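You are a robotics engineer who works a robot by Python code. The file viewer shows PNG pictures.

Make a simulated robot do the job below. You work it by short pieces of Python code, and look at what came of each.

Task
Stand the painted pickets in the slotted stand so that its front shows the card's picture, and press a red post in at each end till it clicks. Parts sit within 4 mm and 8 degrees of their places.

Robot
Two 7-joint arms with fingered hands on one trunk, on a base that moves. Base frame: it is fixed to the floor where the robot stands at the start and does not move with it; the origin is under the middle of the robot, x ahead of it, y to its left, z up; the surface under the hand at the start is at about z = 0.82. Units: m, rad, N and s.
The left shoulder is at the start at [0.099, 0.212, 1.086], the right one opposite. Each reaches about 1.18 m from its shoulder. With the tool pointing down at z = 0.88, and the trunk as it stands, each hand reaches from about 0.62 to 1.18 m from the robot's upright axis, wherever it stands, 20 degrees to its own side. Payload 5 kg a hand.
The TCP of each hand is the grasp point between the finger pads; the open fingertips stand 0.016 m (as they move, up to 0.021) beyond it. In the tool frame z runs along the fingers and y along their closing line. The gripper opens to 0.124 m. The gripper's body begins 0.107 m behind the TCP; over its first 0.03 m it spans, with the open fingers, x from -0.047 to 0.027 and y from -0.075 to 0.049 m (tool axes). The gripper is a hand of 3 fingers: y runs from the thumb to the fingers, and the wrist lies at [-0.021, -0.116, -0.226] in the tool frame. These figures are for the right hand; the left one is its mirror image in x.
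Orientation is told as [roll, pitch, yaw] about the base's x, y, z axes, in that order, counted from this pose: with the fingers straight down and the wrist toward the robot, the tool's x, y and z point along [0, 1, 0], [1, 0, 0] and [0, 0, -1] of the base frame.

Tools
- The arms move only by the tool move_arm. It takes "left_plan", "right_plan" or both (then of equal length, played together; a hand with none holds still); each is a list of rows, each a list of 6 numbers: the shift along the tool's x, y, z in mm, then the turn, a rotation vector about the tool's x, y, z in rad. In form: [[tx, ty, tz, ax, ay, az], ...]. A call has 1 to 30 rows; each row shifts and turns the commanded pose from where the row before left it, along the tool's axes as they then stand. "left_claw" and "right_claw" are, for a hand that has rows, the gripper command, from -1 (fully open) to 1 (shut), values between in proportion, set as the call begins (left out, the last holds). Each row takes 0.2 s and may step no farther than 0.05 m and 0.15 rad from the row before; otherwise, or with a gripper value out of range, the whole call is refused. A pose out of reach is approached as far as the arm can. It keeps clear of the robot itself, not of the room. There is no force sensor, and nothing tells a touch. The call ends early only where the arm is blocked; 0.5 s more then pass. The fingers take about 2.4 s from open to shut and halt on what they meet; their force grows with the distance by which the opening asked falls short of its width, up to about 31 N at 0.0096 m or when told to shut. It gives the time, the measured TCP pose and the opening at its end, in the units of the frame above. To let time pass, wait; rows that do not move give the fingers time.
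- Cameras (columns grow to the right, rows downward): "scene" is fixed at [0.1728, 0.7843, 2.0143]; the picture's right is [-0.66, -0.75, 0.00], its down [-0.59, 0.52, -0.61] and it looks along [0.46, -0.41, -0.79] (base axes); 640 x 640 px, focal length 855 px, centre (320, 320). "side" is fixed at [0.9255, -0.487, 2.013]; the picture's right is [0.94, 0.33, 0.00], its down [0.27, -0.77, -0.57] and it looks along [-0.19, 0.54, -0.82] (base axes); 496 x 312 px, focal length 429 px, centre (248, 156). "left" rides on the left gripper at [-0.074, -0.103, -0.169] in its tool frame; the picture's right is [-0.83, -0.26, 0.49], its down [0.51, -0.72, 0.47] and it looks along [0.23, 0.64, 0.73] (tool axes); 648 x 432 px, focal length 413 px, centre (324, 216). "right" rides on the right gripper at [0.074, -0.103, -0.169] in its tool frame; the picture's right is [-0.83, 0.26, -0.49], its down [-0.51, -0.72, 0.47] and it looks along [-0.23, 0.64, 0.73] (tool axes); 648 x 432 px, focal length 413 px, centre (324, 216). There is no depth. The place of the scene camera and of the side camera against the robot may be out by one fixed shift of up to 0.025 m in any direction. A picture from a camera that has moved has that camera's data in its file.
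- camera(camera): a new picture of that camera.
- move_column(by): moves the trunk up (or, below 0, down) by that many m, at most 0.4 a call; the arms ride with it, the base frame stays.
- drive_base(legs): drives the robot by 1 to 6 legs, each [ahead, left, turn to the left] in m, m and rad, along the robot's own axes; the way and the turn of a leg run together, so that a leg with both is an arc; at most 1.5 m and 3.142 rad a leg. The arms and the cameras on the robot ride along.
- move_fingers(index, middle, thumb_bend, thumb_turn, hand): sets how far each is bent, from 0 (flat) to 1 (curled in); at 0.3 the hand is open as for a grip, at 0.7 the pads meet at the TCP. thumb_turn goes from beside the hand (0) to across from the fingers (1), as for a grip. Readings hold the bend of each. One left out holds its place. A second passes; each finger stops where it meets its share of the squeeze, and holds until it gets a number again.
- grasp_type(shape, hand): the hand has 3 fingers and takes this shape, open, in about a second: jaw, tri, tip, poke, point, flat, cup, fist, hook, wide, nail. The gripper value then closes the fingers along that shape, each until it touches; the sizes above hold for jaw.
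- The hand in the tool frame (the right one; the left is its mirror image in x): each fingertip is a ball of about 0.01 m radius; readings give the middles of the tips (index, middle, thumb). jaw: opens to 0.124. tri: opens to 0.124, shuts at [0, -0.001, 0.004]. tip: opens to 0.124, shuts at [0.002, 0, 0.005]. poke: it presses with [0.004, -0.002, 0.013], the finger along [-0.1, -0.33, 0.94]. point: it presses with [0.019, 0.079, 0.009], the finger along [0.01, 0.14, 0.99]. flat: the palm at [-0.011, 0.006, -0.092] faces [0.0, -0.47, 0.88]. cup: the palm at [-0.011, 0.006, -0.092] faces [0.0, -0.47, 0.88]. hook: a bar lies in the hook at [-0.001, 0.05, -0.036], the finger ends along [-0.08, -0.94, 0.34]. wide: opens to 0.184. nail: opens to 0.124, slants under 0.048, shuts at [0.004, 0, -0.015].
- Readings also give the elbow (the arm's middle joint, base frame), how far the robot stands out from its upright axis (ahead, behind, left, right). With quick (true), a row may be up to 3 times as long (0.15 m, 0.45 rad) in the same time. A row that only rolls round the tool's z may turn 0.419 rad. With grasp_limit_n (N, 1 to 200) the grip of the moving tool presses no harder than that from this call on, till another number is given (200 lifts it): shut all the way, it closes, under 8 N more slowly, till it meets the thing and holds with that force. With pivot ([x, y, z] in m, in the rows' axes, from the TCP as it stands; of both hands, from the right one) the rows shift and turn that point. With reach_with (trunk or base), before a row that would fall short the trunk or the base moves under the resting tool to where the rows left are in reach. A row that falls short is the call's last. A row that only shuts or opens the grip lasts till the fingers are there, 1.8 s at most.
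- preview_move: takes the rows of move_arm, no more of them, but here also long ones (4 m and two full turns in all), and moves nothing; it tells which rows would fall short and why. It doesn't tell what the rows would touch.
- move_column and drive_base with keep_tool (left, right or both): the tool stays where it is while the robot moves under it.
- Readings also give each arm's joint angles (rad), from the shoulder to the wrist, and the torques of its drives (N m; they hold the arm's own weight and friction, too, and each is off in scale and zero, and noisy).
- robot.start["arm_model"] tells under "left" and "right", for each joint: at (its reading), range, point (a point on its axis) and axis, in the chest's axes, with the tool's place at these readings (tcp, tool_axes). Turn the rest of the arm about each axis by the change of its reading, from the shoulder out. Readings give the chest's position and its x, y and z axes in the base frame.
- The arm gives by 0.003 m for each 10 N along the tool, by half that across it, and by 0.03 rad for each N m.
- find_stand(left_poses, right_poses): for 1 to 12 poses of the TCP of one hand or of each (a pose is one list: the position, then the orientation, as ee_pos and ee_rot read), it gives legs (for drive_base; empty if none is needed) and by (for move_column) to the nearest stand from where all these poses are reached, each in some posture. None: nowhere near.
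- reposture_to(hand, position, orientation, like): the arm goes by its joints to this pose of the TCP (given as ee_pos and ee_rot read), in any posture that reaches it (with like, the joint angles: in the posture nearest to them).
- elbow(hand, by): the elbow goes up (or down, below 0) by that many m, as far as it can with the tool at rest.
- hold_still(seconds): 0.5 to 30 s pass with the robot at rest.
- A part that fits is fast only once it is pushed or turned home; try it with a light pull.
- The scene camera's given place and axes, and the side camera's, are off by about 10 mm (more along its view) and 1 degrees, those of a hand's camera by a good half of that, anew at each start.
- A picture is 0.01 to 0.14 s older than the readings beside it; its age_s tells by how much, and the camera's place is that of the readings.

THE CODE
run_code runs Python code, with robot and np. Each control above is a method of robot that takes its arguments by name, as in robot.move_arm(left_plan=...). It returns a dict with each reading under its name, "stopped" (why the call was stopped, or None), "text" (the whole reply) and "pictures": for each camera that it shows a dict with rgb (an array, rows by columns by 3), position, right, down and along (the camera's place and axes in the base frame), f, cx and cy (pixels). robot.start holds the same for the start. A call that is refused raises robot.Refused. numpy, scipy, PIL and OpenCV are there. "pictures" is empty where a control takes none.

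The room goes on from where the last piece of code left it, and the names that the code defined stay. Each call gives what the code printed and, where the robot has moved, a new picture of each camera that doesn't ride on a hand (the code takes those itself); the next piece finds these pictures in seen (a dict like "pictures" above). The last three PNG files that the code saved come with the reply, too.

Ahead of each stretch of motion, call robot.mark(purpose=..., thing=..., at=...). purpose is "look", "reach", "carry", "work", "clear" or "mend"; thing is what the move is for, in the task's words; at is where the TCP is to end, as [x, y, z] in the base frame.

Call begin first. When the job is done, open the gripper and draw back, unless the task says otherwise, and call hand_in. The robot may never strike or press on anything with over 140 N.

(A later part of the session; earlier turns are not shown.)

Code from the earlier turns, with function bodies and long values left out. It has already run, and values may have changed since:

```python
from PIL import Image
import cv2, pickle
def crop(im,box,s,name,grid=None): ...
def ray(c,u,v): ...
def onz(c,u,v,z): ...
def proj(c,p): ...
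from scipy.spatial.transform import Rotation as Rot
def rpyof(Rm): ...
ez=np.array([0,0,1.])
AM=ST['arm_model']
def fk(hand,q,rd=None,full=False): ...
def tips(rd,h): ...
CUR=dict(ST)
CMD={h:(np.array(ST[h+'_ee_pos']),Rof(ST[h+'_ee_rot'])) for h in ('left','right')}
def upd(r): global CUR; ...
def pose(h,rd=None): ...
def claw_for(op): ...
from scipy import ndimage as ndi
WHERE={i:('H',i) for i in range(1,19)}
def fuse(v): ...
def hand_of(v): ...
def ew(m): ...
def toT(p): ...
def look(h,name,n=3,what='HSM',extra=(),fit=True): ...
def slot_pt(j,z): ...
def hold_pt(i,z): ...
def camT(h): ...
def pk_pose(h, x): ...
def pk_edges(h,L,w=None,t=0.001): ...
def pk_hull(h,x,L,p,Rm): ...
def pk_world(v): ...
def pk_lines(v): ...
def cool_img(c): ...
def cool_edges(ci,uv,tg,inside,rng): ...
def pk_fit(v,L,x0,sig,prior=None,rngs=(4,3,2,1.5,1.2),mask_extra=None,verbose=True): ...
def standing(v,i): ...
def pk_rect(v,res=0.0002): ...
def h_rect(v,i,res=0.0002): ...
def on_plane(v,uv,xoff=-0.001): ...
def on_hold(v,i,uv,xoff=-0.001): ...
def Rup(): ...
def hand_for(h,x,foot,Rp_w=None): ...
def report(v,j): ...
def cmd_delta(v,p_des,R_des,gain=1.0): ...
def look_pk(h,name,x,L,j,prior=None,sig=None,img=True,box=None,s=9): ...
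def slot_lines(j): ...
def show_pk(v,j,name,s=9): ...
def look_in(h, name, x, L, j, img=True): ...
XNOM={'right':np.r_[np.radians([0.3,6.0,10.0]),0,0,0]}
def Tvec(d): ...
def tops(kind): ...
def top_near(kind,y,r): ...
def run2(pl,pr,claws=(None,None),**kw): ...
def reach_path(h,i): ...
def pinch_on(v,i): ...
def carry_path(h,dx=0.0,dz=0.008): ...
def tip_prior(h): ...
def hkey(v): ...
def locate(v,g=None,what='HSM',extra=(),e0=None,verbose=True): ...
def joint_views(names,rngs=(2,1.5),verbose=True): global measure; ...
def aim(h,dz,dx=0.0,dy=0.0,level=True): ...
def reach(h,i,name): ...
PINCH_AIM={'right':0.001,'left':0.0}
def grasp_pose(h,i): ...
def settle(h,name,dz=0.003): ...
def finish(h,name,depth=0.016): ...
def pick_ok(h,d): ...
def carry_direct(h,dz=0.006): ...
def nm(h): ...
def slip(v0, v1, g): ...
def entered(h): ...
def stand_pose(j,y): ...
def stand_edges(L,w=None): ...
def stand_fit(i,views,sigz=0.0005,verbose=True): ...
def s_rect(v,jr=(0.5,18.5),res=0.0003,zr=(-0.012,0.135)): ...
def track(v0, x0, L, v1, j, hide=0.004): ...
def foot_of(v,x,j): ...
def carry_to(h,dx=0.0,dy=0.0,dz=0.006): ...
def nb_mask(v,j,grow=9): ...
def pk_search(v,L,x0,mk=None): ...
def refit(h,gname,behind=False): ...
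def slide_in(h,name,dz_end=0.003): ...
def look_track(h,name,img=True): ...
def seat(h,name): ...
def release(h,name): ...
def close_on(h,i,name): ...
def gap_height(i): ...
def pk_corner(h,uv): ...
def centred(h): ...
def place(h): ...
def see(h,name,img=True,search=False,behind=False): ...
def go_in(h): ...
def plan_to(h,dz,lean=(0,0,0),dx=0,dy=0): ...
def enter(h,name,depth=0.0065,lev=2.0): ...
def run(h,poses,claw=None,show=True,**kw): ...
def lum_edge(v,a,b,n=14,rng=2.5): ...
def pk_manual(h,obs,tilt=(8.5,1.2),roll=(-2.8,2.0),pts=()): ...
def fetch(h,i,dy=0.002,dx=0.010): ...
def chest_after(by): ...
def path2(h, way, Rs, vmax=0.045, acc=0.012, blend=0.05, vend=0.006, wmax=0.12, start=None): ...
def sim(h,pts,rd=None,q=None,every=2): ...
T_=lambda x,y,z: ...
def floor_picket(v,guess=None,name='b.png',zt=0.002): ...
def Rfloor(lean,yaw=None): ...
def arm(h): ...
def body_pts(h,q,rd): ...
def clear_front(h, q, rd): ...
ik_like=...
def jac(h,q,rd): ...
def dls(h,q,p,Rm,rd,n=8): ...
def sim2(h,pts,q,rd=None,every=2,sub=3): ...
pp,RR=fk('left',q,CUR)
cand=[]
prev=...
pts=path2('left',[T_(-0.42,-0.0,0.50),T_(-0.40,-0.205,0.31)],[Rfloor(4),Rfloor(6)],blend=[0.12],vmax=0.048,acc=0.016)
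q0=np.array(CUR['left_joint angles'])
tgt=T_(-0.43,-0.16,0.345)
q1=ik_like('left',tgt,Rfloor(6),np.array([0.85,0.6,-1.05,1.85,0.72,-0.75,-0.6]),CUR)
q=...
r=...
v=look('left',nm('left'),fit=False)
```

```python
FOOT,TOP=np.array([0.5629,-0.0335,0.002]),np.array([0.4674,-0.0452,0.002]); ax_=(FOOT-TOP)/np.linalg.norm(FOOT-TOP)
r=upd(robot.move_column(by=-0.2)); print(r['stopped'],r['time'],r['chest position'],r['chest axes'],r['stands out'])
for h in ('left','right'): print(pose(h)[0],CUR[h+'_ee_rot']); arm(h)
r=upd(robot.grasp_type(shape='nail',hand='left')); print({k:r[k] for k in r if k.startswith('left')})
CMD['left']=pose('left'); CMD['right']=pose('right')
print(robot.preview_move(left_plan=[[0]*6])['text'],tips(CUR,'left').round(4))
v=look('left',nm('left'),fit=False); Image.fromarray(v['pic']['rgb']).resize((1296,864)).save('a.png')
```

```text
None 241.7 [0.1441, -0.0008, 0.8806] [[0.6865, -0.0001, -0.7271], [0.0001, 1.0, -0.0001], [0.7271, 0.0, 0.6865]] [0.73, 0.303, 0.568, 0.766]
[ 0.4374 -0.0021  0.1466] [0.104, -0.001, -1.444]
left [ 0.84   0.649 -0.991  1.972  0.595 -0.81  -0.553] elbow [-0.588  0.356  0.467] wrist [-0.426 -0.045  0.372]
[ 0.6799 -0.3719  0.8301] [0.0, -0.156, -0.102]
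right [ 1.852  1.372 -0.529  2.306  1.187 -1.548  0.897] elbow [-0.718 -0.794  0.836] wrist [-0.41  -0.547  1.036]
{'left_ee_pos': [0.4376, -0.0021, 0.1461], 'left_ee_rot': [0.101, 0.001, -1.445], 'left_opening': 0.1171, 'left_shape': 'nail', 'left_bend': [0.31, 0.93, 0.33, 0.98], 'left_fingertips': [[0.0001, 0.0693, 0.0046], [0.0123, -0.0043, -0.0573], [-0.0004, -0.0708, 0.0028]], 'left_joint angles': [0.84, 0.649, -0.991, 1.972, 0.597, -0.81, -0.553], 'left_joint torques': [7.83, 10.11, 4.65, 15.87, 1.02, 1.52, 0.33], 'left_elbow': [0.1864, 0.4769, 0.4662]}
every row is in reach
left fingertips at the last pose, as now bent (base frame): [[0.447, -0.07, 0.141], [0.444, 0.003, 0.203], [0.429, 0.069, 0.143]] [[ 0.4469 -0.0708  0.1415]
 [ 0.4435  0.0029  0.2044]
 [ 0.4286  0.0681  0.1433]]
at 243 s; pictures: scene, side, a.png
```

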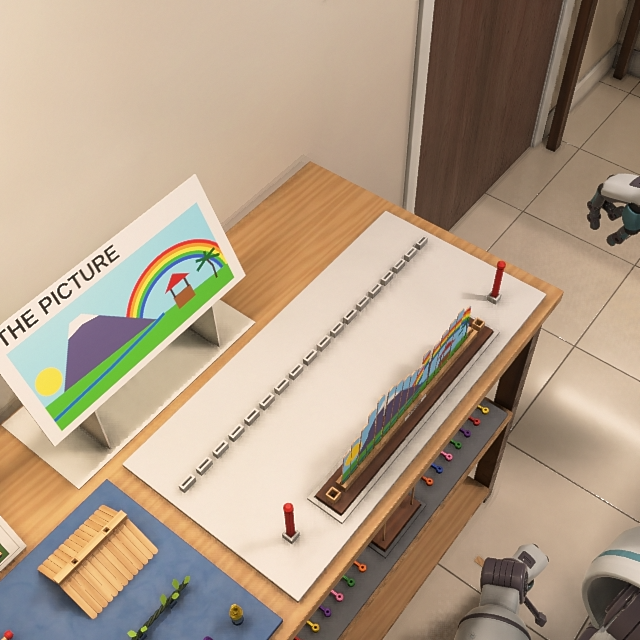

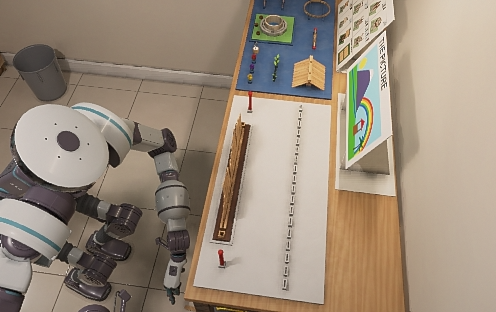

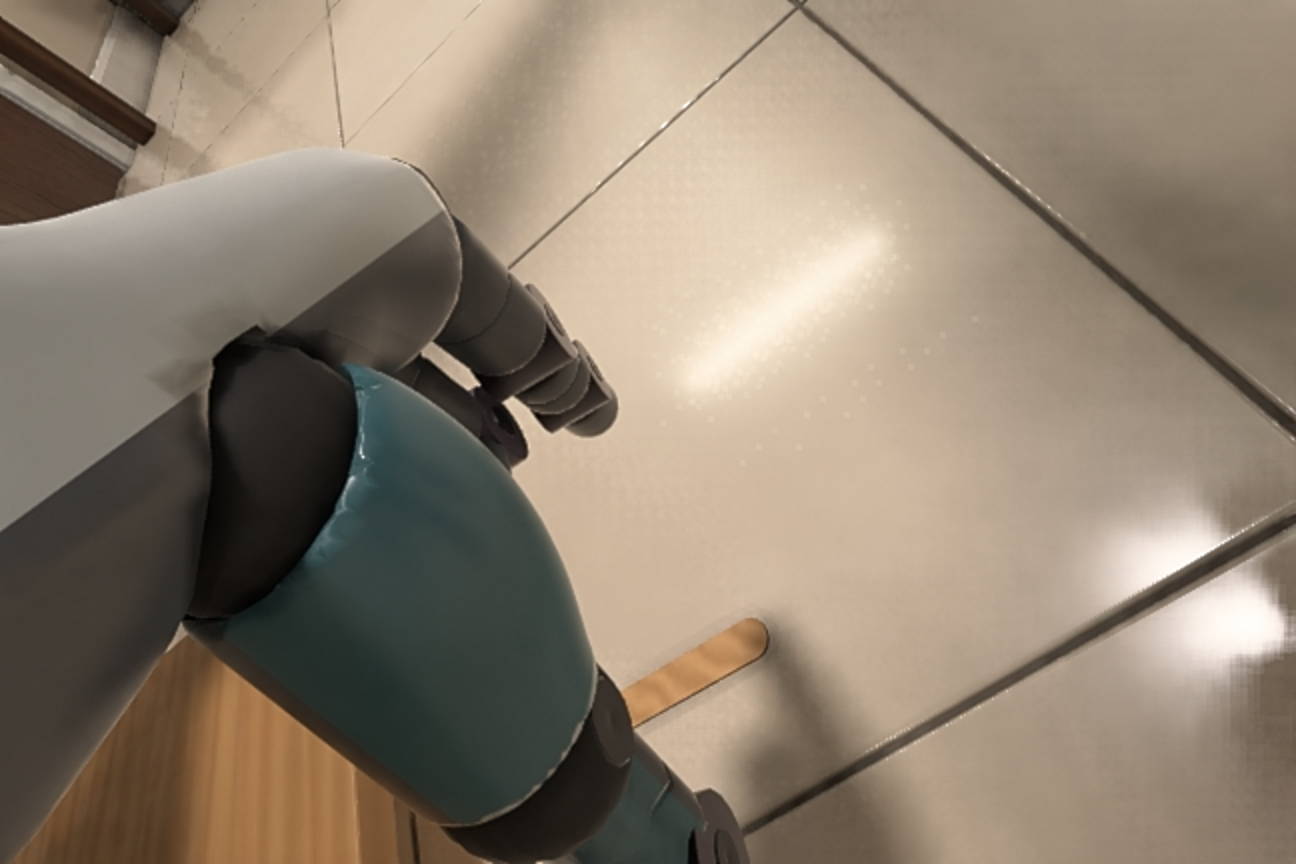

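```python
pgf=FOOT-ax_*0.042; h='left'
Rf=Rfloor(0); t=np.r_[pgf[:2],0.035]-Rf@[-0.003,0,0]
robot.mark(purpose='mend',thing='picket for slot 18, fallen on the floor',at=[float(t[0]),float(t[1]),0.0])
pts=path2(h,[t+ez*0.04-ax_*0.008,t],[Rfloor(1),Rf],blend=0.035,vmax=0.02,acc=0.007,vend=0.004); print(len(pts))
r=run(h,pts,claw=claw_for(0.028)); arm(h)
print(r['left_opening'],r['left_fingertips'],r['left_bend'],tips(CUR,h).round(4),r['chest position'],r['left_joint torques'])
v=look(h,nm(h),fit=False); crop(v['pic']['rgb'],(230,200,480,400),5,'a.png',10)
```

```text
10
left t 245.7 rows 10 stopped None pos [ 0.5255 -0.0394  0.0337] err mm [ 1.3 -1.2 -1.3] rot err [-0.0001 -0.0071  0.0029] open 0.03
left [ 1.033  0.452 -1.063  1.497  0.909 -0.707 -0.81 ] elbow [-0.521  0.257  0.436] wrist [-0.326 -0.099  0.259]
0.03 [[-0.0039, 0.0238, -0.0159], [0.0123, -0.0043, -0.0573], [-0.0022, -0.0276, -0.0178]] [0.71, 0.93, 0.5, 1.0] [[ 0.5245 -0.0635  0.0496]
 [ 0.5368 -0.0336  0.0911]
 [ 0.5198 -0.0123  0.0515]] [0.1444, -0.0009, 0.8805] [15.78, 3.41, 5.85, 14.34, 1.37, 1.19, 0.33]
at 246 s; pictures: scene, side, a.png
```

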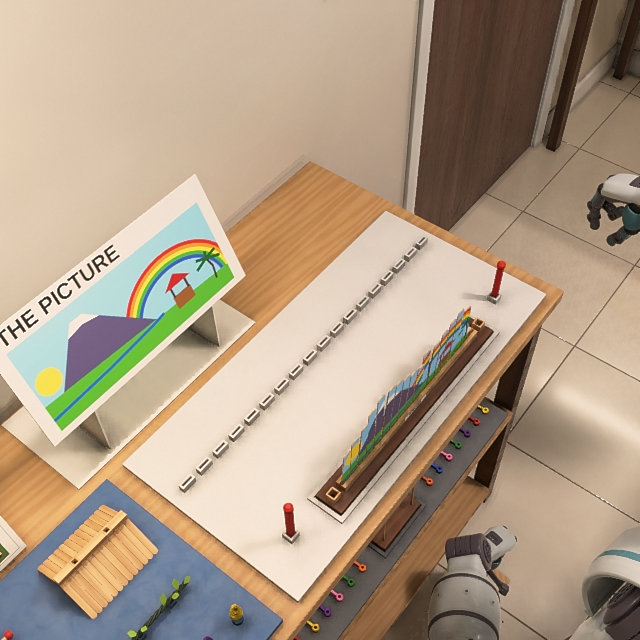

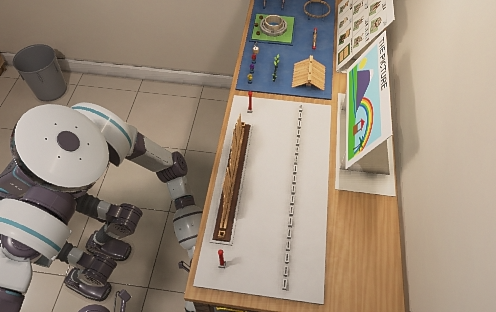

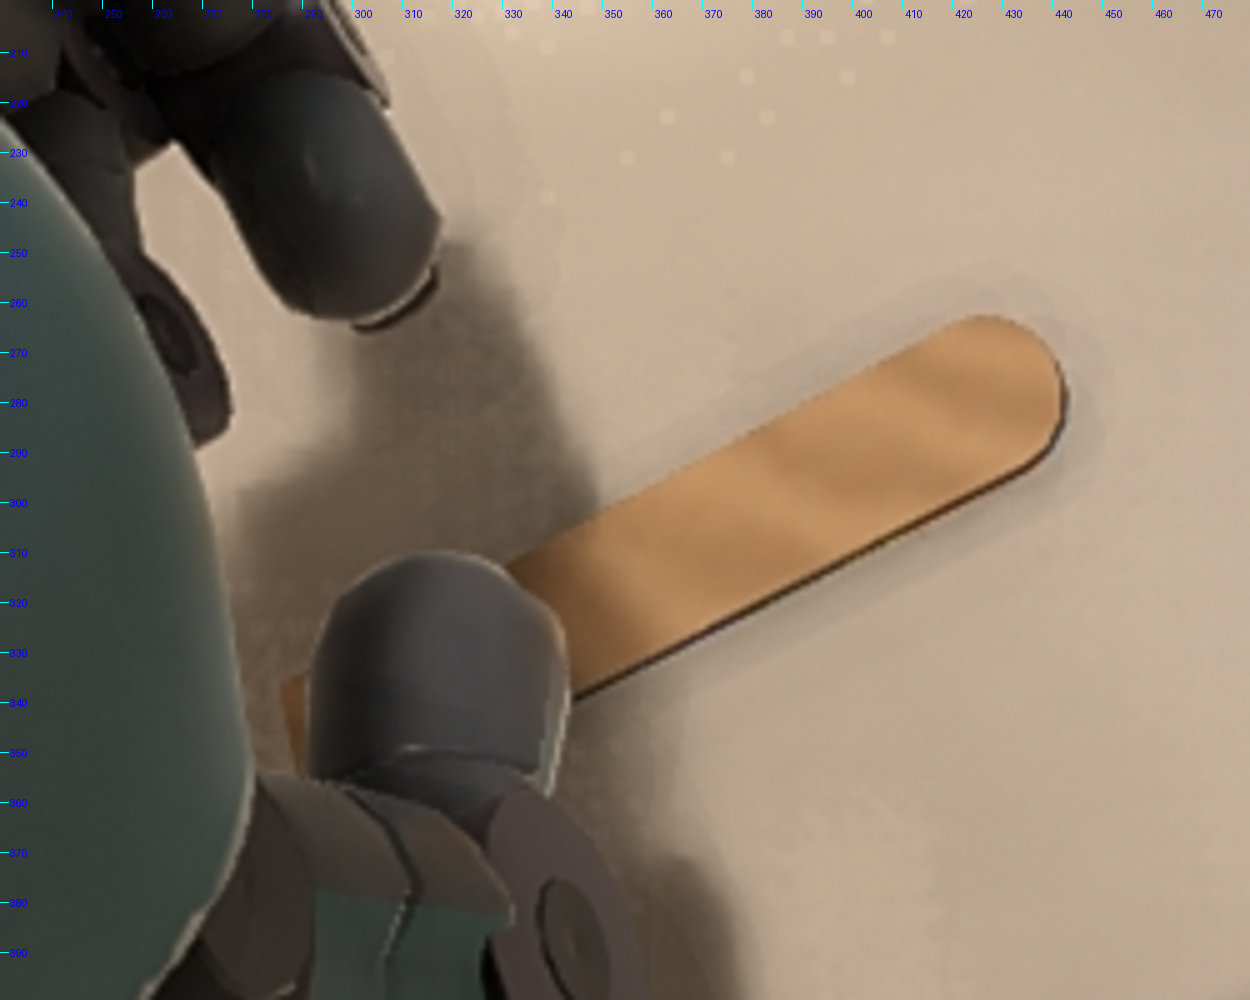

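```python
c=v['cam']; ct=camT('left')
e1=lum_edge(v,(350,301.5),(415,266),rng=2); 
im=v['pic']['rgb'].astype(np.float32); chroma=(im[...,0]-im[...,2])/(im.sum(2)+10)
def ch_edge(img,a,b,n=14,rng=3):
    a=np.array(a,float); b=np.array(b,float); t=(b-a)/np.linalg.norm(b-a); nr=np.array([-t[1],t[0]]); s=np.arange(-rng,rng+.01,0.1); out=[]; img=cv2.GaussianBlur(img,(0,0),0.7)
    for f in np.linspace(0,1,n):
        q=a+(b-a)*f; pr=np.mean([ndi.map_coordinates(img,[(q+t*k)[1]+s*nr[1],(q+t*k)[0]+s*nr[0]],order=3) for k in (-2,-1,0,1,2)],0)
        out.append(q+nr*s[np.abs(np.gradient(pr)).argmax()])
    return np.array(out)
far=ch_edge(im[...,2],(355,299),(415,267)); near=ch_edge(im[...,2],(355,334.5),(430,296),rng=1.5)
for z0 in (0.0,0.002,-0.002):
    F=np.array([onz(c,*q,z0+0.002) for q in far]); N=np.array([onz(c,*q,z0) for q in near]); nx=np.cross(ez,ax_)
    tp=onz(c,439.5,272.5,z0+0.002); fc=onz(c,285.5,336.5,z0+0.002)
    print(z0,'far',((F-FOOT)@nx*1000)[[0,-1]].round(2),'near',((N-FOOT)@nx*1000)[[0,-1]].round(2),'top',(((tp-FOOT)@ax_)*1000).round(1),'foot corner',(((fc-FOOT)@ax_)*1000).round(1),(((fc-FOOT)@nx)*1000).round(1))
for uv in ((300.5,265),(309,262),(316,255)):
    o,d=ray(ct,*uv); print(uv,[(o+d*(zz-o[2])/d[2]).round(4) for zz in (-0.008,-0.006,-0.004)])
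print(proj(ct,np.array(CUR['left_fingertips'])).round(1))
print(hand_of(v)[0],pose('left')[0],CMD['left'][0])
```

```text
0.0 far [-8.57 -8.58] near [9.26 9.13] top -94.4 foot corner 0.9 -8.2
0.002 far [-7.46 -7.47] near [10.17 10.05] top -94.6 foot corner -0.3 -7.1
-0.002 far [-9.68 -9.69] near [8.34 8.21] top -94.2 foot corner 2.1 -9.3
(300.5, 265) [array([-0.0003,  0.0174, -0.008 ]), array([ 0.0006,  0.0189, -0.006 ]), array([ 0.0016,  0.0204, -0.004 ])]
(309, 262) [array([-0.0052,  0.0163, -0.008 ]), array([-0.0044,  0.0178, -0.006 ]), array([-0.0035,  0.0193, -0.004 ])]
(316, 255) [array([-0.0099,  0.0179, -0.008 ]), array([-0.0091,  0.0194, -0.006 ]), array([-0.0083,  0.021 , -0.004 ])]
[[295.1 245.1]
 [217.7 276.3]
 [314.5 340.7]]
[ 0.525  -0.039   0.0329] [ 0.5255 -0.0394  0.0337] [ 0.5242 -0.0382  0.035 ]
at 246 s; pictures: none, as the robot has not moved
```

```python
h='left'; pc,Rc=CMD[h]; t=np.r_[pc[:2],-0.005]
pts=path2(h,[t],[Rc],vmax=0.010,acc=0.005,vend=0.0015); print(len(pts))
r=run(h,pts)
print(r['left_opening'],r['left_fingertips'],r['left_bend'],tips(CUR,h).round(4),r['chest position'],r['left_joint torques'])
v=look(h,nm(h),fit=False); crop(v['pic']['rgb'],(230,200,480,400),5,'a.png',10)
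```

```text
6
left t 247.5 rows 6 stopped None pos [ 0.5254 -0.0401 -0.0036] err mm [ 1.2 -1.9  1.4] rot err [-0.0001 -0.0071  0.0029] open 0.0289
0.0289 [[-0.0039, 0.0238, -0.0159], [0.0123, -0.0043, -0.0573], [-0.0037, -0.0249, -0.0153]] [0.71, 0.93, 0.5, 1.0] [[ 0.5244 -0.0642  0.0123]
 [ 0.5367 -0.0343  0.0538]
 [ 0.5185 -0.0159  0.0116]] [0.1443, -0.0009, 0.8806] [14.52, 3.31, 5.12, 13.67, 1.24, 0.84, 0.31]
at 247 s; pictures: scene, side, a.png
```

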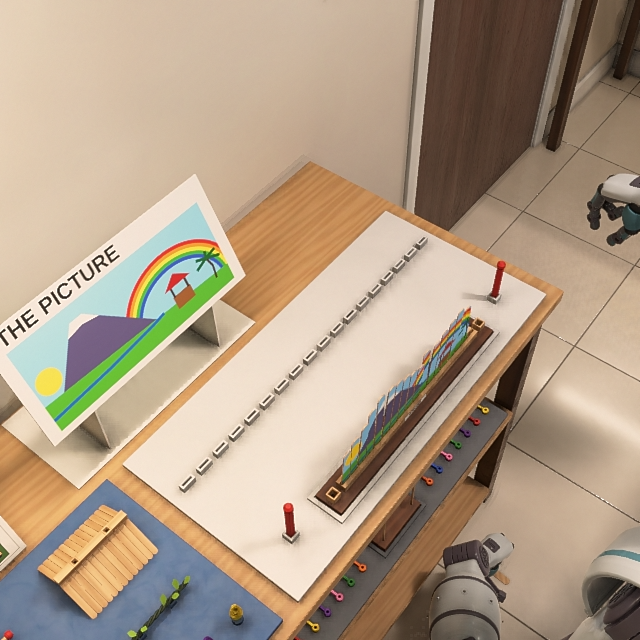

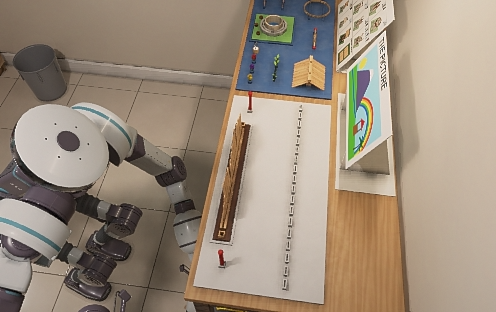

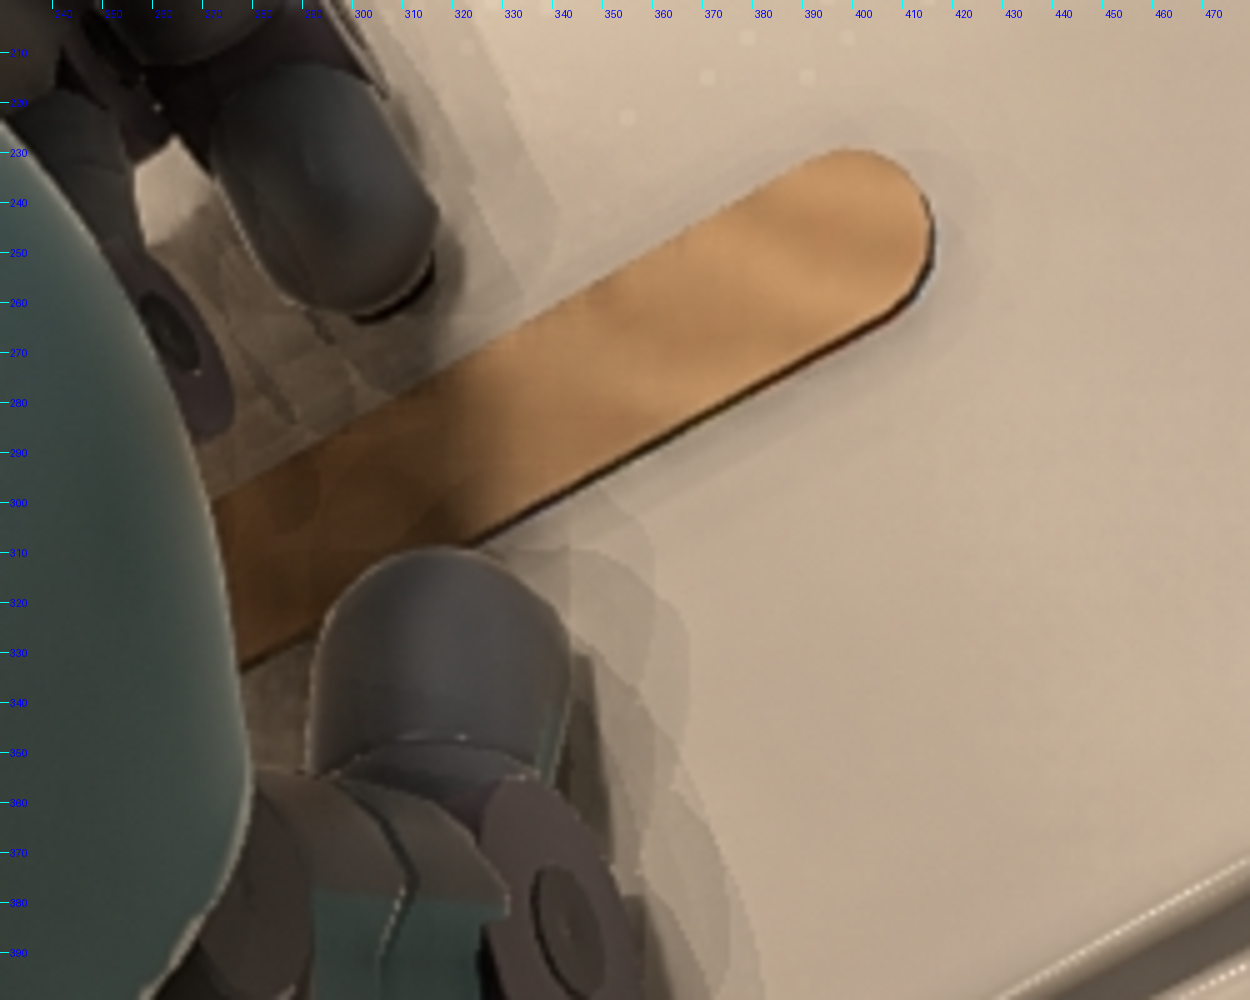

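```python
r=run(h,[CMD[h]],claw=1.0,grasp_limit_n=5)
print(r['left_opening'],r['left_fingertips'],r['left_bend'],tips(CUR,h).round(4),r['left_joint torques'])
v=look(h,nm(h),fit=False); crop(v['pic']['rgb'],(230,200,480,400),5,'a.png',10)
```

```text
left t 249.2 rows 1 stopped None pos [ 0.5253 -0.0402 -0.0033] err mm [ 1.1 -2.   1.7] rot err [ 0.0001 -0.0091  0.0029] open 0.011
0.011 [[-0.0057, 0.0147, -0.0144], [0.0128, -0.0051, -0.0639], [-0.0032, -0.0196, -0.0168]] [0.74, 0.97, 0.5, 1.0] [[ 0.5213 -0.0555  0.0111]
 [ 0.5368 -0.0336  0.0607]
 [ 0.5195 -0.0212  0.0135]] [14.19, 5.14, 4.88, 12.8, 0.9, 0.68, 0.27]
at 249 s; pictures: scene, side, a.png
```

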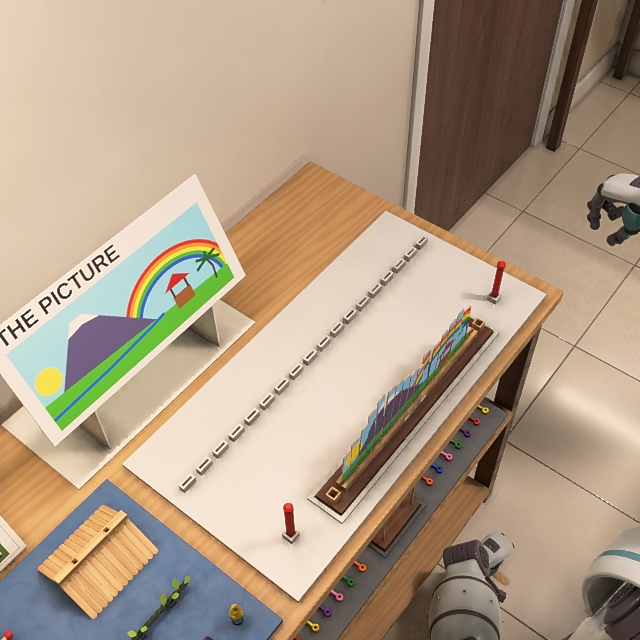

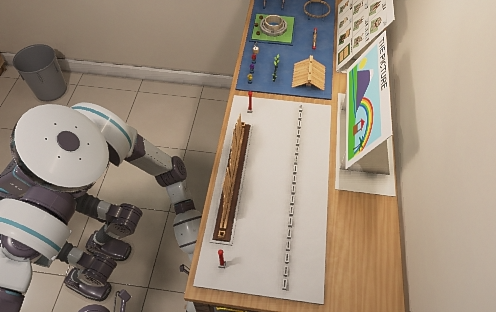

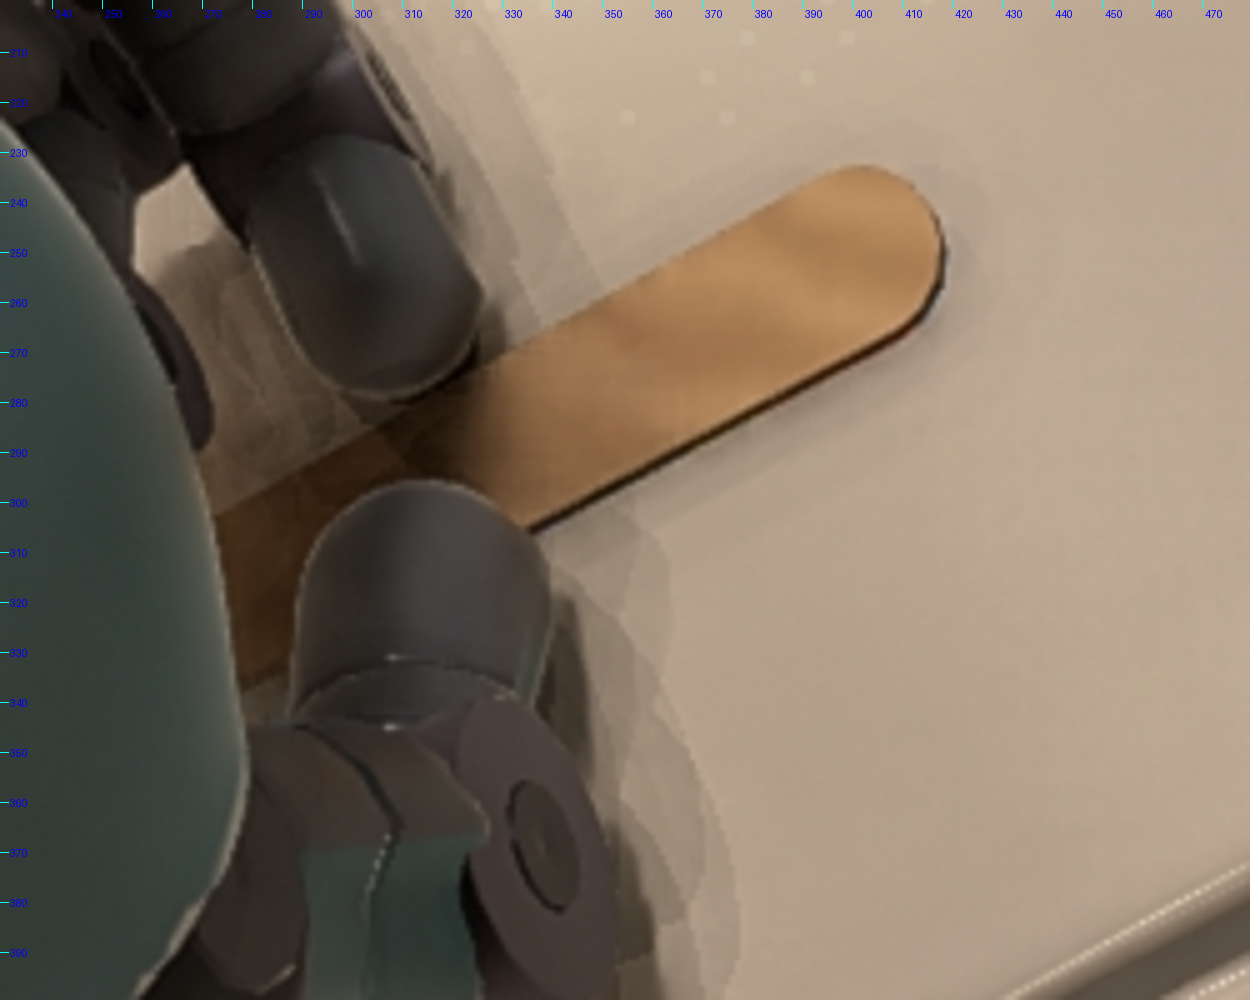

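```python
pc,Rc=CMD[h]
robot.mark(purpose='mend',thing='picket for slot 18, lifted from the floor',at=[float(pc[0]),float(pc[1]),0.05])
r=run(h,[(pc+ez*z,Rc) for z in (0.004,0.011,0.019,0.027,0.035,0.043)])
print(r['left_opening'],r['left_fingertips'],r['left_bend'])
v=look(h,nm(h),fit=False); crop(v['pic']['rgb'],(230,200,480,400),5,'a.png',10)
```

```text
left t 250.9 rows 6 stopped None pos [ 0.5241 -0.0387  0.0367] err mm [-0.1 -0.5 -1.3] rot err [-0.     -0.0081  0.0009] open 0.0104
0.0104 [[-0.005, 0.0142, -0.0139], [0.0134, -0.0035, -0.0674], [-0.0032, -0.0196, -0.0168]] [0.74, 0.99, 0.5, 1.0]
at 251 s; pictures: scene, side, a.png
```

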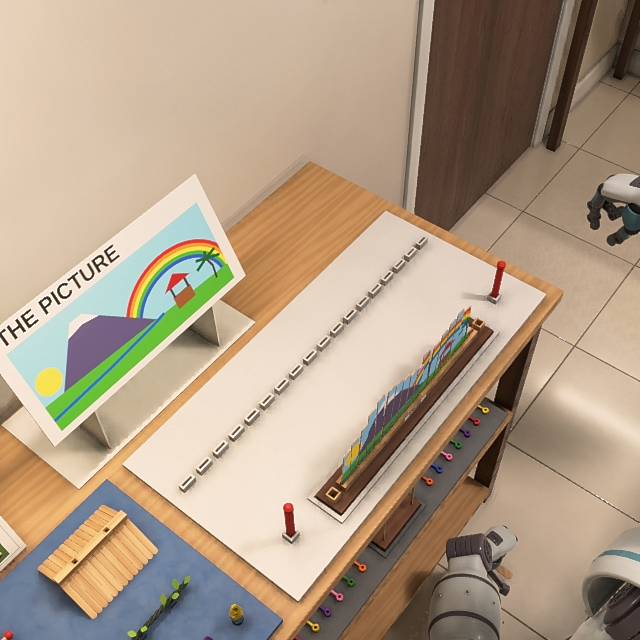

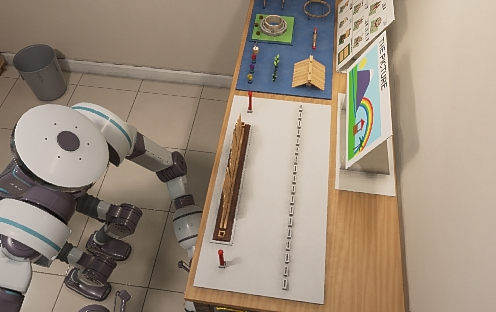

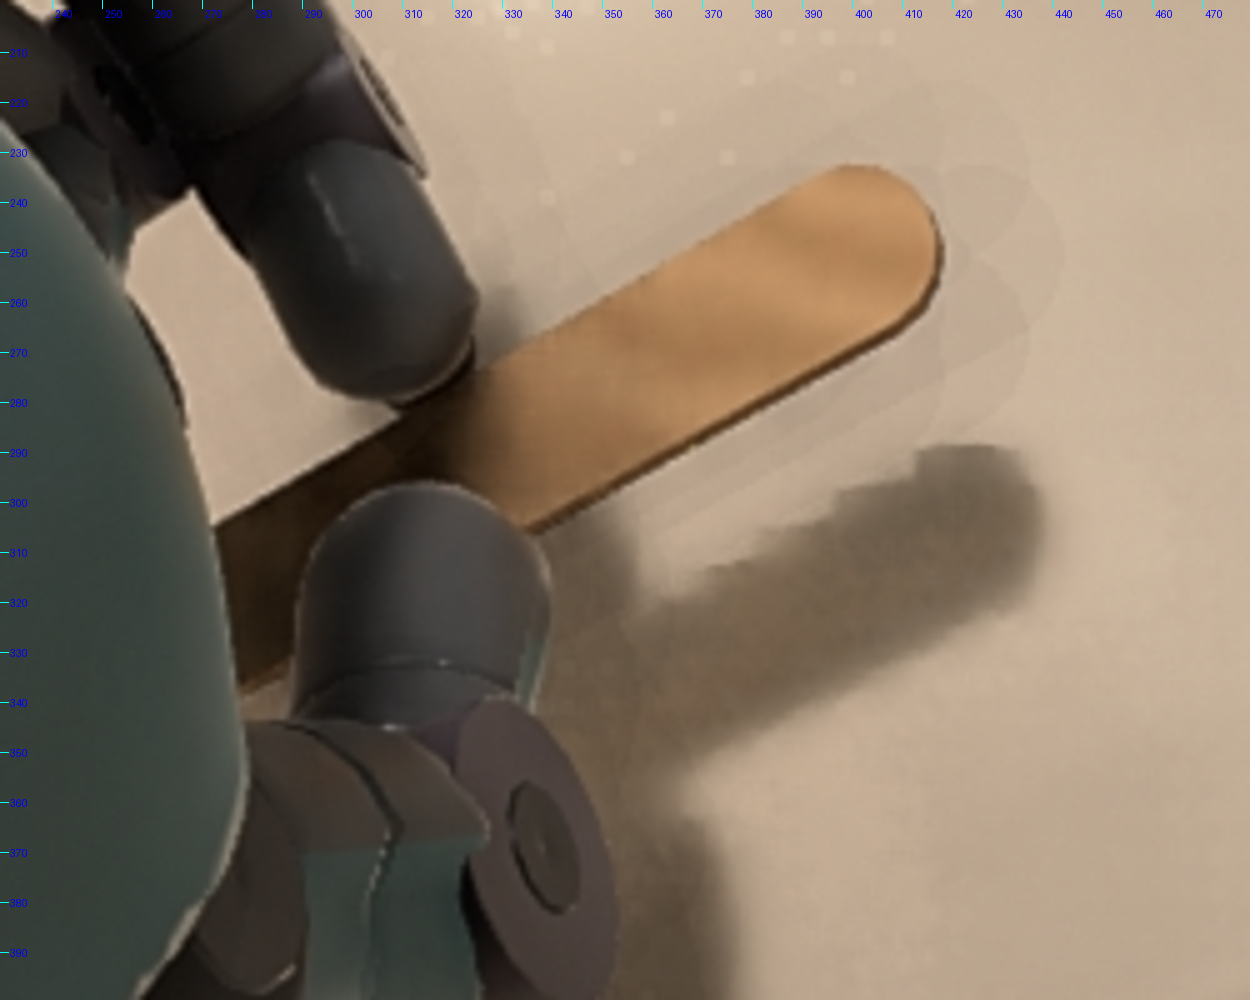

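```python
vfl=v; WHERE[10]=('hand',0)
robot.mark(purpose='mend',thing='picket for slot 18, up from the floor',at=[float(q) for q in T_(-0.43,-0.20,0.40)])
pts=path2(h,[T_(-0.43,-0.20,0.20)],[Rfloor(5)],vmax=0.03,acc=0.008,vend=0.008); print(len(pts))
r=run(h,pts); arm(h)
r=upd(robot.move_column(by=0.2)); print(r['stopped'],r['time'],r['chest position'],r['chest axes'],r['trunk travel left (down, up)'])
for hh in ('left','right'): print(pose(hh)[0],CUR[hh+'_ee_rot'],CUR[hh+'_opening']); arm(hh); CMD[hh]=pose(hh)
v=look(h,nm(h),fit=False); crop(v['pic']['rgb'],(230,200,480,400),5,'a.png',10)
```

```text
9
left t 253.0 rows 9 stopped None pos [ 0.445  -0.041   0.2013] err mm [0.  0.3 1.3] rot err [-0.0056 -0.0034  0.0009] open 0.0104
left [ 0.883  0.599 -0.991  2.063  0.569 -0.953 -0.473] elbow [-0.574  0.332  0.456] wrist [-0.422 -0.083  0.426]
None 256.1 [0.0851, 0.0001, 1.0921] [[0.804, 0.0, -0.5947], [-0.0001, 1.0, -0.0001], [0.5947, 0.0001, 0.804]] [-0.27, 0.293]
[ 0.4451 -0.0419  0.3988] [0.087, -0.002, -1.45] 0.0097
left [ 0.829  0.578 -1.026  1.941  0.675 -0.913 -0.508] elbow [-0.582  0.326  0.674] wrist [-0.421 -0.084  0.625]
[ 0.681  -0.3718  1.028 ] [-0.001, -0.145, -0.099] 0.0244
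right [ 1.531  1.129 -0.356  2.185  1.026 -1.686  0.766] elbow [-0.691 -0.759  0.971] wrist [-0.405 -0.547  1.235]
at 256 s; pictures: scene, side, a.png
```

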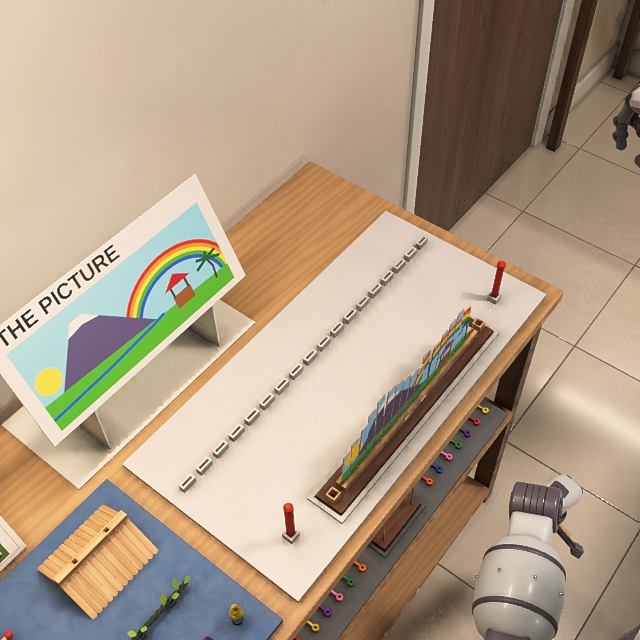

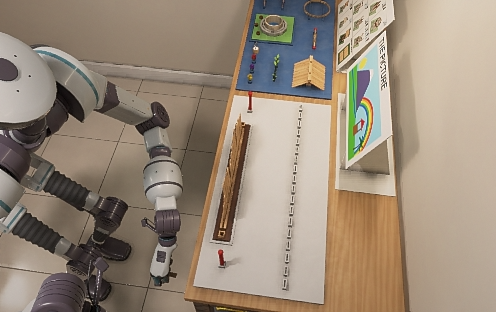

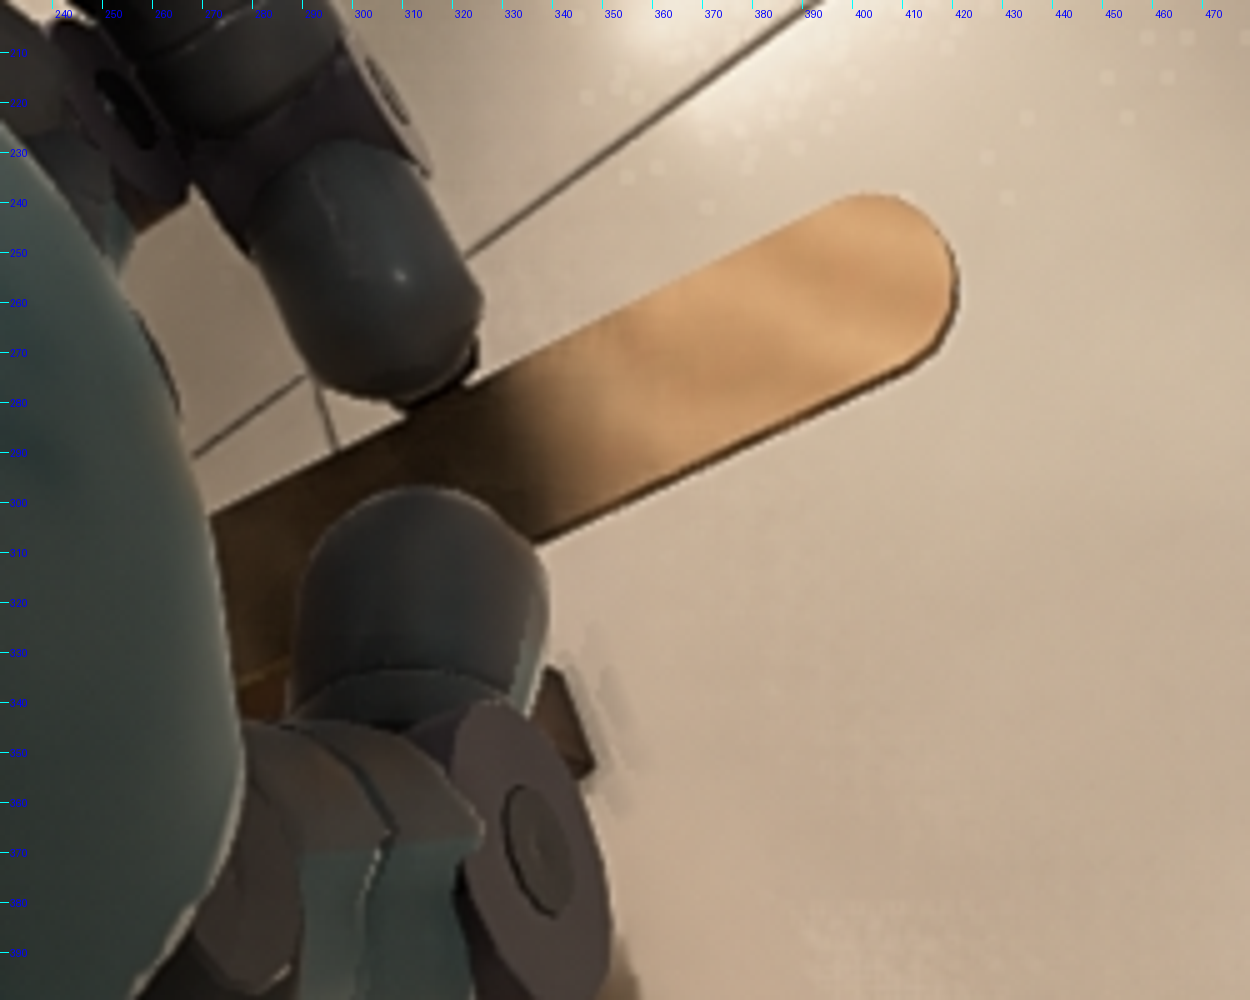

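```python
def Rleft(phi,tau):
    d=np.array([np.cos(phi),np.sin(phi),0]); z=np.cos(tau)*d-np.sin(tau)*ez; x=-np.sin(tau)*d-np.cos(tau)*ez; return np.c_[x,np.cross(z,x),z]
def right_for(pL,RL,top=np.array([-0.057,-0.0025,-0.0045]),dep=0.013):
    up=-RL[:,0]; n=-RL[:,2]; Rp=np.c_[n,np.cross(up,n),up]      # picket frame: normal (to the back), left, up
    x=XNOM['right'].copy(); x[5]=0; x[3]=PINCH_AIM['right']
    return hand_for('right',x,pL+RL@top-up*dep,Rp)
qL=np.array(CUR['left_joint angles']); qR=np.array(CUR['right_joint angles'])
def marg(h,q): rg=np.array(AM[h]['range']); return np.minimum(q-rg[:,0],rg[:,1]-q).min()
def lin_check(h,qa,qb,n=11):
    pa=fk(h,qa,CUR)[0]; pb=fk(h,qb,CUR)[0]; u=(pb-pa)/np.linalg.norm(pb-pa); dv=[]; cl=[]
    for f in np.linspace(0,1,n):
        q=qa+(qb-qa)*f; p=fk(h,q,CUR)[0]; dv.append(np.linalg.norm((p-pa)-u*np.clip((p-pa)@u,0,np.linalg.norm(pb-pa)))); cl.append(min(clear_front(h,q,CUR).values()))
    return max(dv),min(cl)
res=[]
for pos in ((-0.38,-0.33,0.80),(-0.38,-0.36,0.92),(-0.33,-0.33,1.0),(-0.40,-0.33,0.70)):
  for phi in (-75,-95,-115):
    for tau in (0,20,40):
        pL=T_(*pos); RL=Rleft(np.radians(phi),np.radians(tau)); pR,RR=right_for(pL,RL)
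        a=ik_like('left',pL,RL,qL,CUR); b=ik_like('right',pR,RR,qR,CUR)
        ea=np.linalg.norm(fk('left',a,CUR)[0]-pL); eb=np.linalg.norm(fk('right',b,CUR)[0]-pR)
        if max(ea,eb)>0.001: continue
        print(pos,phi,tau,'L',a.round(2),'m %.2f'%marg('left',a),np.round(lin_check('left',qL,a),3),'R',b.round(2),'m %.2f'%marg('right',b),min(clear_front('right',b,CUR).values()))
```

```text
(-0.38, -0.33, 0.8) -75 0 L [ 0.15 -0.32 -0.34  2.33  0.71 -0.72  0.51] m 0.08 [0.152 0.075] R [ 1.14  0.82 -0.29  2.28  1.69 -1.61 -0.56] m 0.23 0.088
(-0.38, -0.33, 0.8) -75 20 L [ 0.2  -0.4  -0.41  2.44  0.22 -1.03  0.63] m 0.00 [0.145 0.075] R [ 0.92  0.59  0.04  2.16  1.84 -1.71 -0.69] m 0.30 0.087
(-0.38, -0.33, 0.8) -75 40 L [ 0.35 -0.4  -0.55  2.47 -0.2  -1.36  0.7 ] m 0.00 [0.129 0.075] R [ 0.84  0.34  0.26  2.03  1.96 -1.82 -0.73] m 0.19 0.052
(-0.38, -0.33, 0.8) -95 0 L [ 0.44  0.03 -0.37  2.25  0.99 -0.81  0.7 ] m 0.26 [0.093 0.044] R [ 1.11  0.96 -0.32  2.39  1.53 -1.38 -0.24] m 0.12 0.087
(-0.38, -0.33, 0.8) -95 20 L [ 0.5  -0.07 -0.36  2.37  0.62 -1.18  0.77] m 0.15 [0.081 0.046] R [ 0.76  0.64  0.14  2.33  1.65 -1.48 -0.49] m 0.18 0.091
(-0.38, -0.33, 0.8) -95 40 L [ 0.62 -0.15 -0.44  2.42  0.29 -1.52  0.73] m 0.09 [0.073 0.058] R [ 0.67  0.31  0.38  2.23  1.79 -1.6  -0.67] m 0.28 0.094
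(-0.38, -0.33, 0.8) -115 0 L [ 0.74  0.33 -0.54  2.1   1.46 -0.77  0.63] m 0.41 [ 0.057 -0.003] R [ 1.14  1.09 -0.43  2.5   1.28 -1.24  0.18] m 0.01 0.085
(-0.38, -0.33, 0.8) -115 20 L [ 0.81  0.27 -0.5   2.21  1.08 -1.07  0.79] m 0.30 [0.042 0.004] R [ 1.12  1.55 -0.73  2.51  1.4  -0.35  0.03] m 0.00 0.094
(-0.38, -0.33, 0.8) -115 40 L [ 0.89  0.17 -0.52  2.29  0.79 -1.42  0.8 ] m 0.22 [0.038 0.024] R [ 0.47  0.29  0.44  2.43  1.58 -1.31 -0.57] m 0.08 0.102
(-0.38, -0.36, 0.92) -75 0 L [ 0.28 -0.4  -0.5   2.46  0.31 -0.9   0.85] m 0.00 [0.165 0.075] R [ 1.36  0.75 -0.17  2.23  1.87 -1.81 -0.4 ] m 0.20 0.145
(-0.38, -0.36, 0.92) -75 40 L [ 0.73 -0.4  -0.68  2.49 -0.31 -1.74  0.94] m 0.00 [0.11  0.075] R [ 1.05  0.37  0.32  2.04  2.07 -1.85 -0.47] m 0.16 0.094
(-0.38, -0.36, 0.92) -95 0 L [ 0.55 -0.21 -0.37  2.38  0.73 -1.1   0.9 ] m 0.13 [0.11 0.07] R [ 1.32  0.88 -0.17  2.34  1.72 -1.64 -0.14] m 0.18 0.15
(-0.38, -0.36, 0.92) -95 20 L [ 0.69 -0.26 -0.4   2.44  0.45 -1.48  0.91] m 0.07 [0.093 0.071] R [ 1.03  0.64  0.22  2.31  1.78 -1.64 -0.27] m 0.21 0.151
(-0.38, -0.36, 0.92) -95 40 L [ 0.85 -0.34 -0.48  2.44  0.18 -1.83  0.81] m 0.06 [0.085 0.068] R [ 0.91  0.37  0.45  2.25  1.87 -1.67 -0.38] m 0.26 0.149
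(-0.38, -0.36, 0.92) -115 0 L [ 0.86  0.16 -0.48  2.22  1.21 -0.97  0.97] m 0.29 [0.07  0.007] R [ 1.34  1.01 -0.23  2.45  1.54 -1.51  0.2 ] m 0.07 0.148
(-0.38, -0.36, 0.92) -115 20 L [ 0.99  0.12 -0.48  2.28  0.99 -1.29  1.02] m 0.23 [0.059 0.009] R [ 0.92  0.71  0.28  2.49  1.54 -1.5  -0.01] m 0.03 0.154
(-0.38, -0.36, 0.92) -115 40 L [ 1.12  0.03 -0.51  2.31  0.79 -1.64  0.99] m 0.20 [0.059 0.014] R [ 0.76  0.37  0.54  2.47  1.63 -1.48 -0.25] m 0.05 0.155
(-0.33, -0.33, 1.0) -75 0 L [ 0.58 -0.4  -0.4   2.5   0.26 -1.15  1.06] m 0.00 [0.151 0.075] R [ 1.62  0.62 -0.28  2.08  1.86 -1.88 -0.29] m 0.13 0.115
(-0.33, -0.33, 1.0) -75 40 L [ 1.06 -0.4  -0.5   2.46 -0.15 -1.98  0.99] m 0.00 [0.104 0.037] R [ 1.26  0.39  0.18  1.98  2.04 -1.75 -0.38] m 0.25 0.091
(-0.33, -0.33, 1.0) -95 0 L [ 0.79 -0.19 -0.27  2.39  0.75 -1.25  1.1 ] m 0.12 [0.106 0.029] R [ 1.63  0.74 -0.32  2.19  1.71 -1.74 -0.03] m 0.27 0.113
(-0.33, -0.33, 1.0) -95 20 L [ 0.99 -0.19 -0.3   2.42  0.59 -1.61  1.11] m 0.09 [0.089 0.021] R [ 1.33  0.69 -0.    2.21  1.78 -1.58 -0.14] m 0.30 0.117
(-0.33, -0.33, 1.0) -95 40 L [ 1.16 -0.27 -0.35  2.39  0.39 -1.97  0.98] m 0.03 [0.088 0.008] R [ 1.12  0.46  0.27  2.2   1.83 -1.54 -0.25] m 0.31 0.118
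(-0.33, -0.33, 1.0) -115 0 L [ 1.05  0.23 -0.42  2.21  1.3  -1.    1.12] m 0.31 [ 0.077 -0.029] R [ 1.66  0.82 -0.38  2.3   1.54 -1.68  0.29] m 0.21 0.112
(-0.33, -0.33, 1.0) -115 20 L [ 1.22  0.23 -0.44  2.24  1.16 -1.28  1.16] m 0.28 [ 0.073 -0.031] R [ 1.28  0.85 -0.02  2.39  1.55 -1.39  0.17] m 0.12 0.12
(-0.33, -0.33, 1.0) -115 40 L [ 1.38  0.19 -0.49  2.24  1.03 -1.59  1.13] m 0.27 [ 0.077 -0.028] R [ 0.98  0.56  0.31  2.43  1.56 -1.32 -0.03] m 0.08 0.126
(-0.4, -0.33, 0.7) -75 0 L [ 0.13 -0.14 -0.37  2.16  0.99 -0.46  0.32] m 0.27 [0.127 0.075] R [ 0.94  0.91 -0.36  2.29  1.59 -1.42 -0.72] m 0.22 0.083
(-0.4, -0.33, 0.7) -75 20 L [ 0.07 -0.36 -0.34  2.31  0.43 -0.81  0.42] m 0.04 [0.13  0.075] R [ 0.72  0.6   0.03  2.14  1.76 -1.64 -0.9 ] m 0.37 0.064
(-0.4, -0.33, 0.7) -75 40 L [ 0.13 -0.4  -0.47  2.37 -0.09 -1.06  0.55] m 0.00 [0.127 0.075] R [ 0.69  0.33  0.24  1.96  1.9  -1.83 -0.96] m 0.18 0.043
(-0.4, -0.33, 0.7) -95 0 L [ 0.39  0.17 -0.46  2.1   1.23 -0.56  0.44] m 0.41 [0.084 0.064] R [ 0.93  1.09 -0.45  2.4   1.41 -1.12 -0.35] m 0.12 0.092
(-0.4, -0.33, 0.7) -95 20 L [ 0.37  0.01 -0.38  2.24  0.71 -0.95  0.6 ] m 0.27 [0.074 0.066] R [ 0.53  0.61  0.14  2.3   1.59 -1.39 -0.72] m 0.21 0.103
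(-0.4, -0.33, 0.7) -95 40 L [ 0.43 -0.09 -0.44  2.33  0.31 -1.26  0.61] m 0.18 [0.07  0.071] R [ 0.51  0.26  0.38  2.15  1.77 -1.6  -0.91] m 0.36 0.114
(-0.4, -0.33, 0.7) -115 0 L [ 0.63  0.32 -0.56  1.97  1.61 -0.75  0.31] m 0.55 [0.06  0.017] R [ 1.    1.21 -0.62  2.5   1.07 -0.97  0.18] m 0.01 0.098
(-0.4, -0.33, 0.7) -115 20 L [ 0.68  0.31 -0.55  2.11  1.13 -0.92  0.58] m 0.41 [0.037 0.021] R [ 0.99  1.52 -0.89  2.46  1.06 -0.2   0.13] m 0.05 0.113
(-0.4, -0.33, 0.7) -115 40 L [ 0.71  0.21 -0.54  2.22  0.75 -1.24  0.63] m 0.29 [0.031 0.04 ] R [ 0.85  1.55 -0.98  2.33  0.81  0.38  0.27] m 0.18 0.122
at 256 s; pictures: none, as the robot has not moved
```

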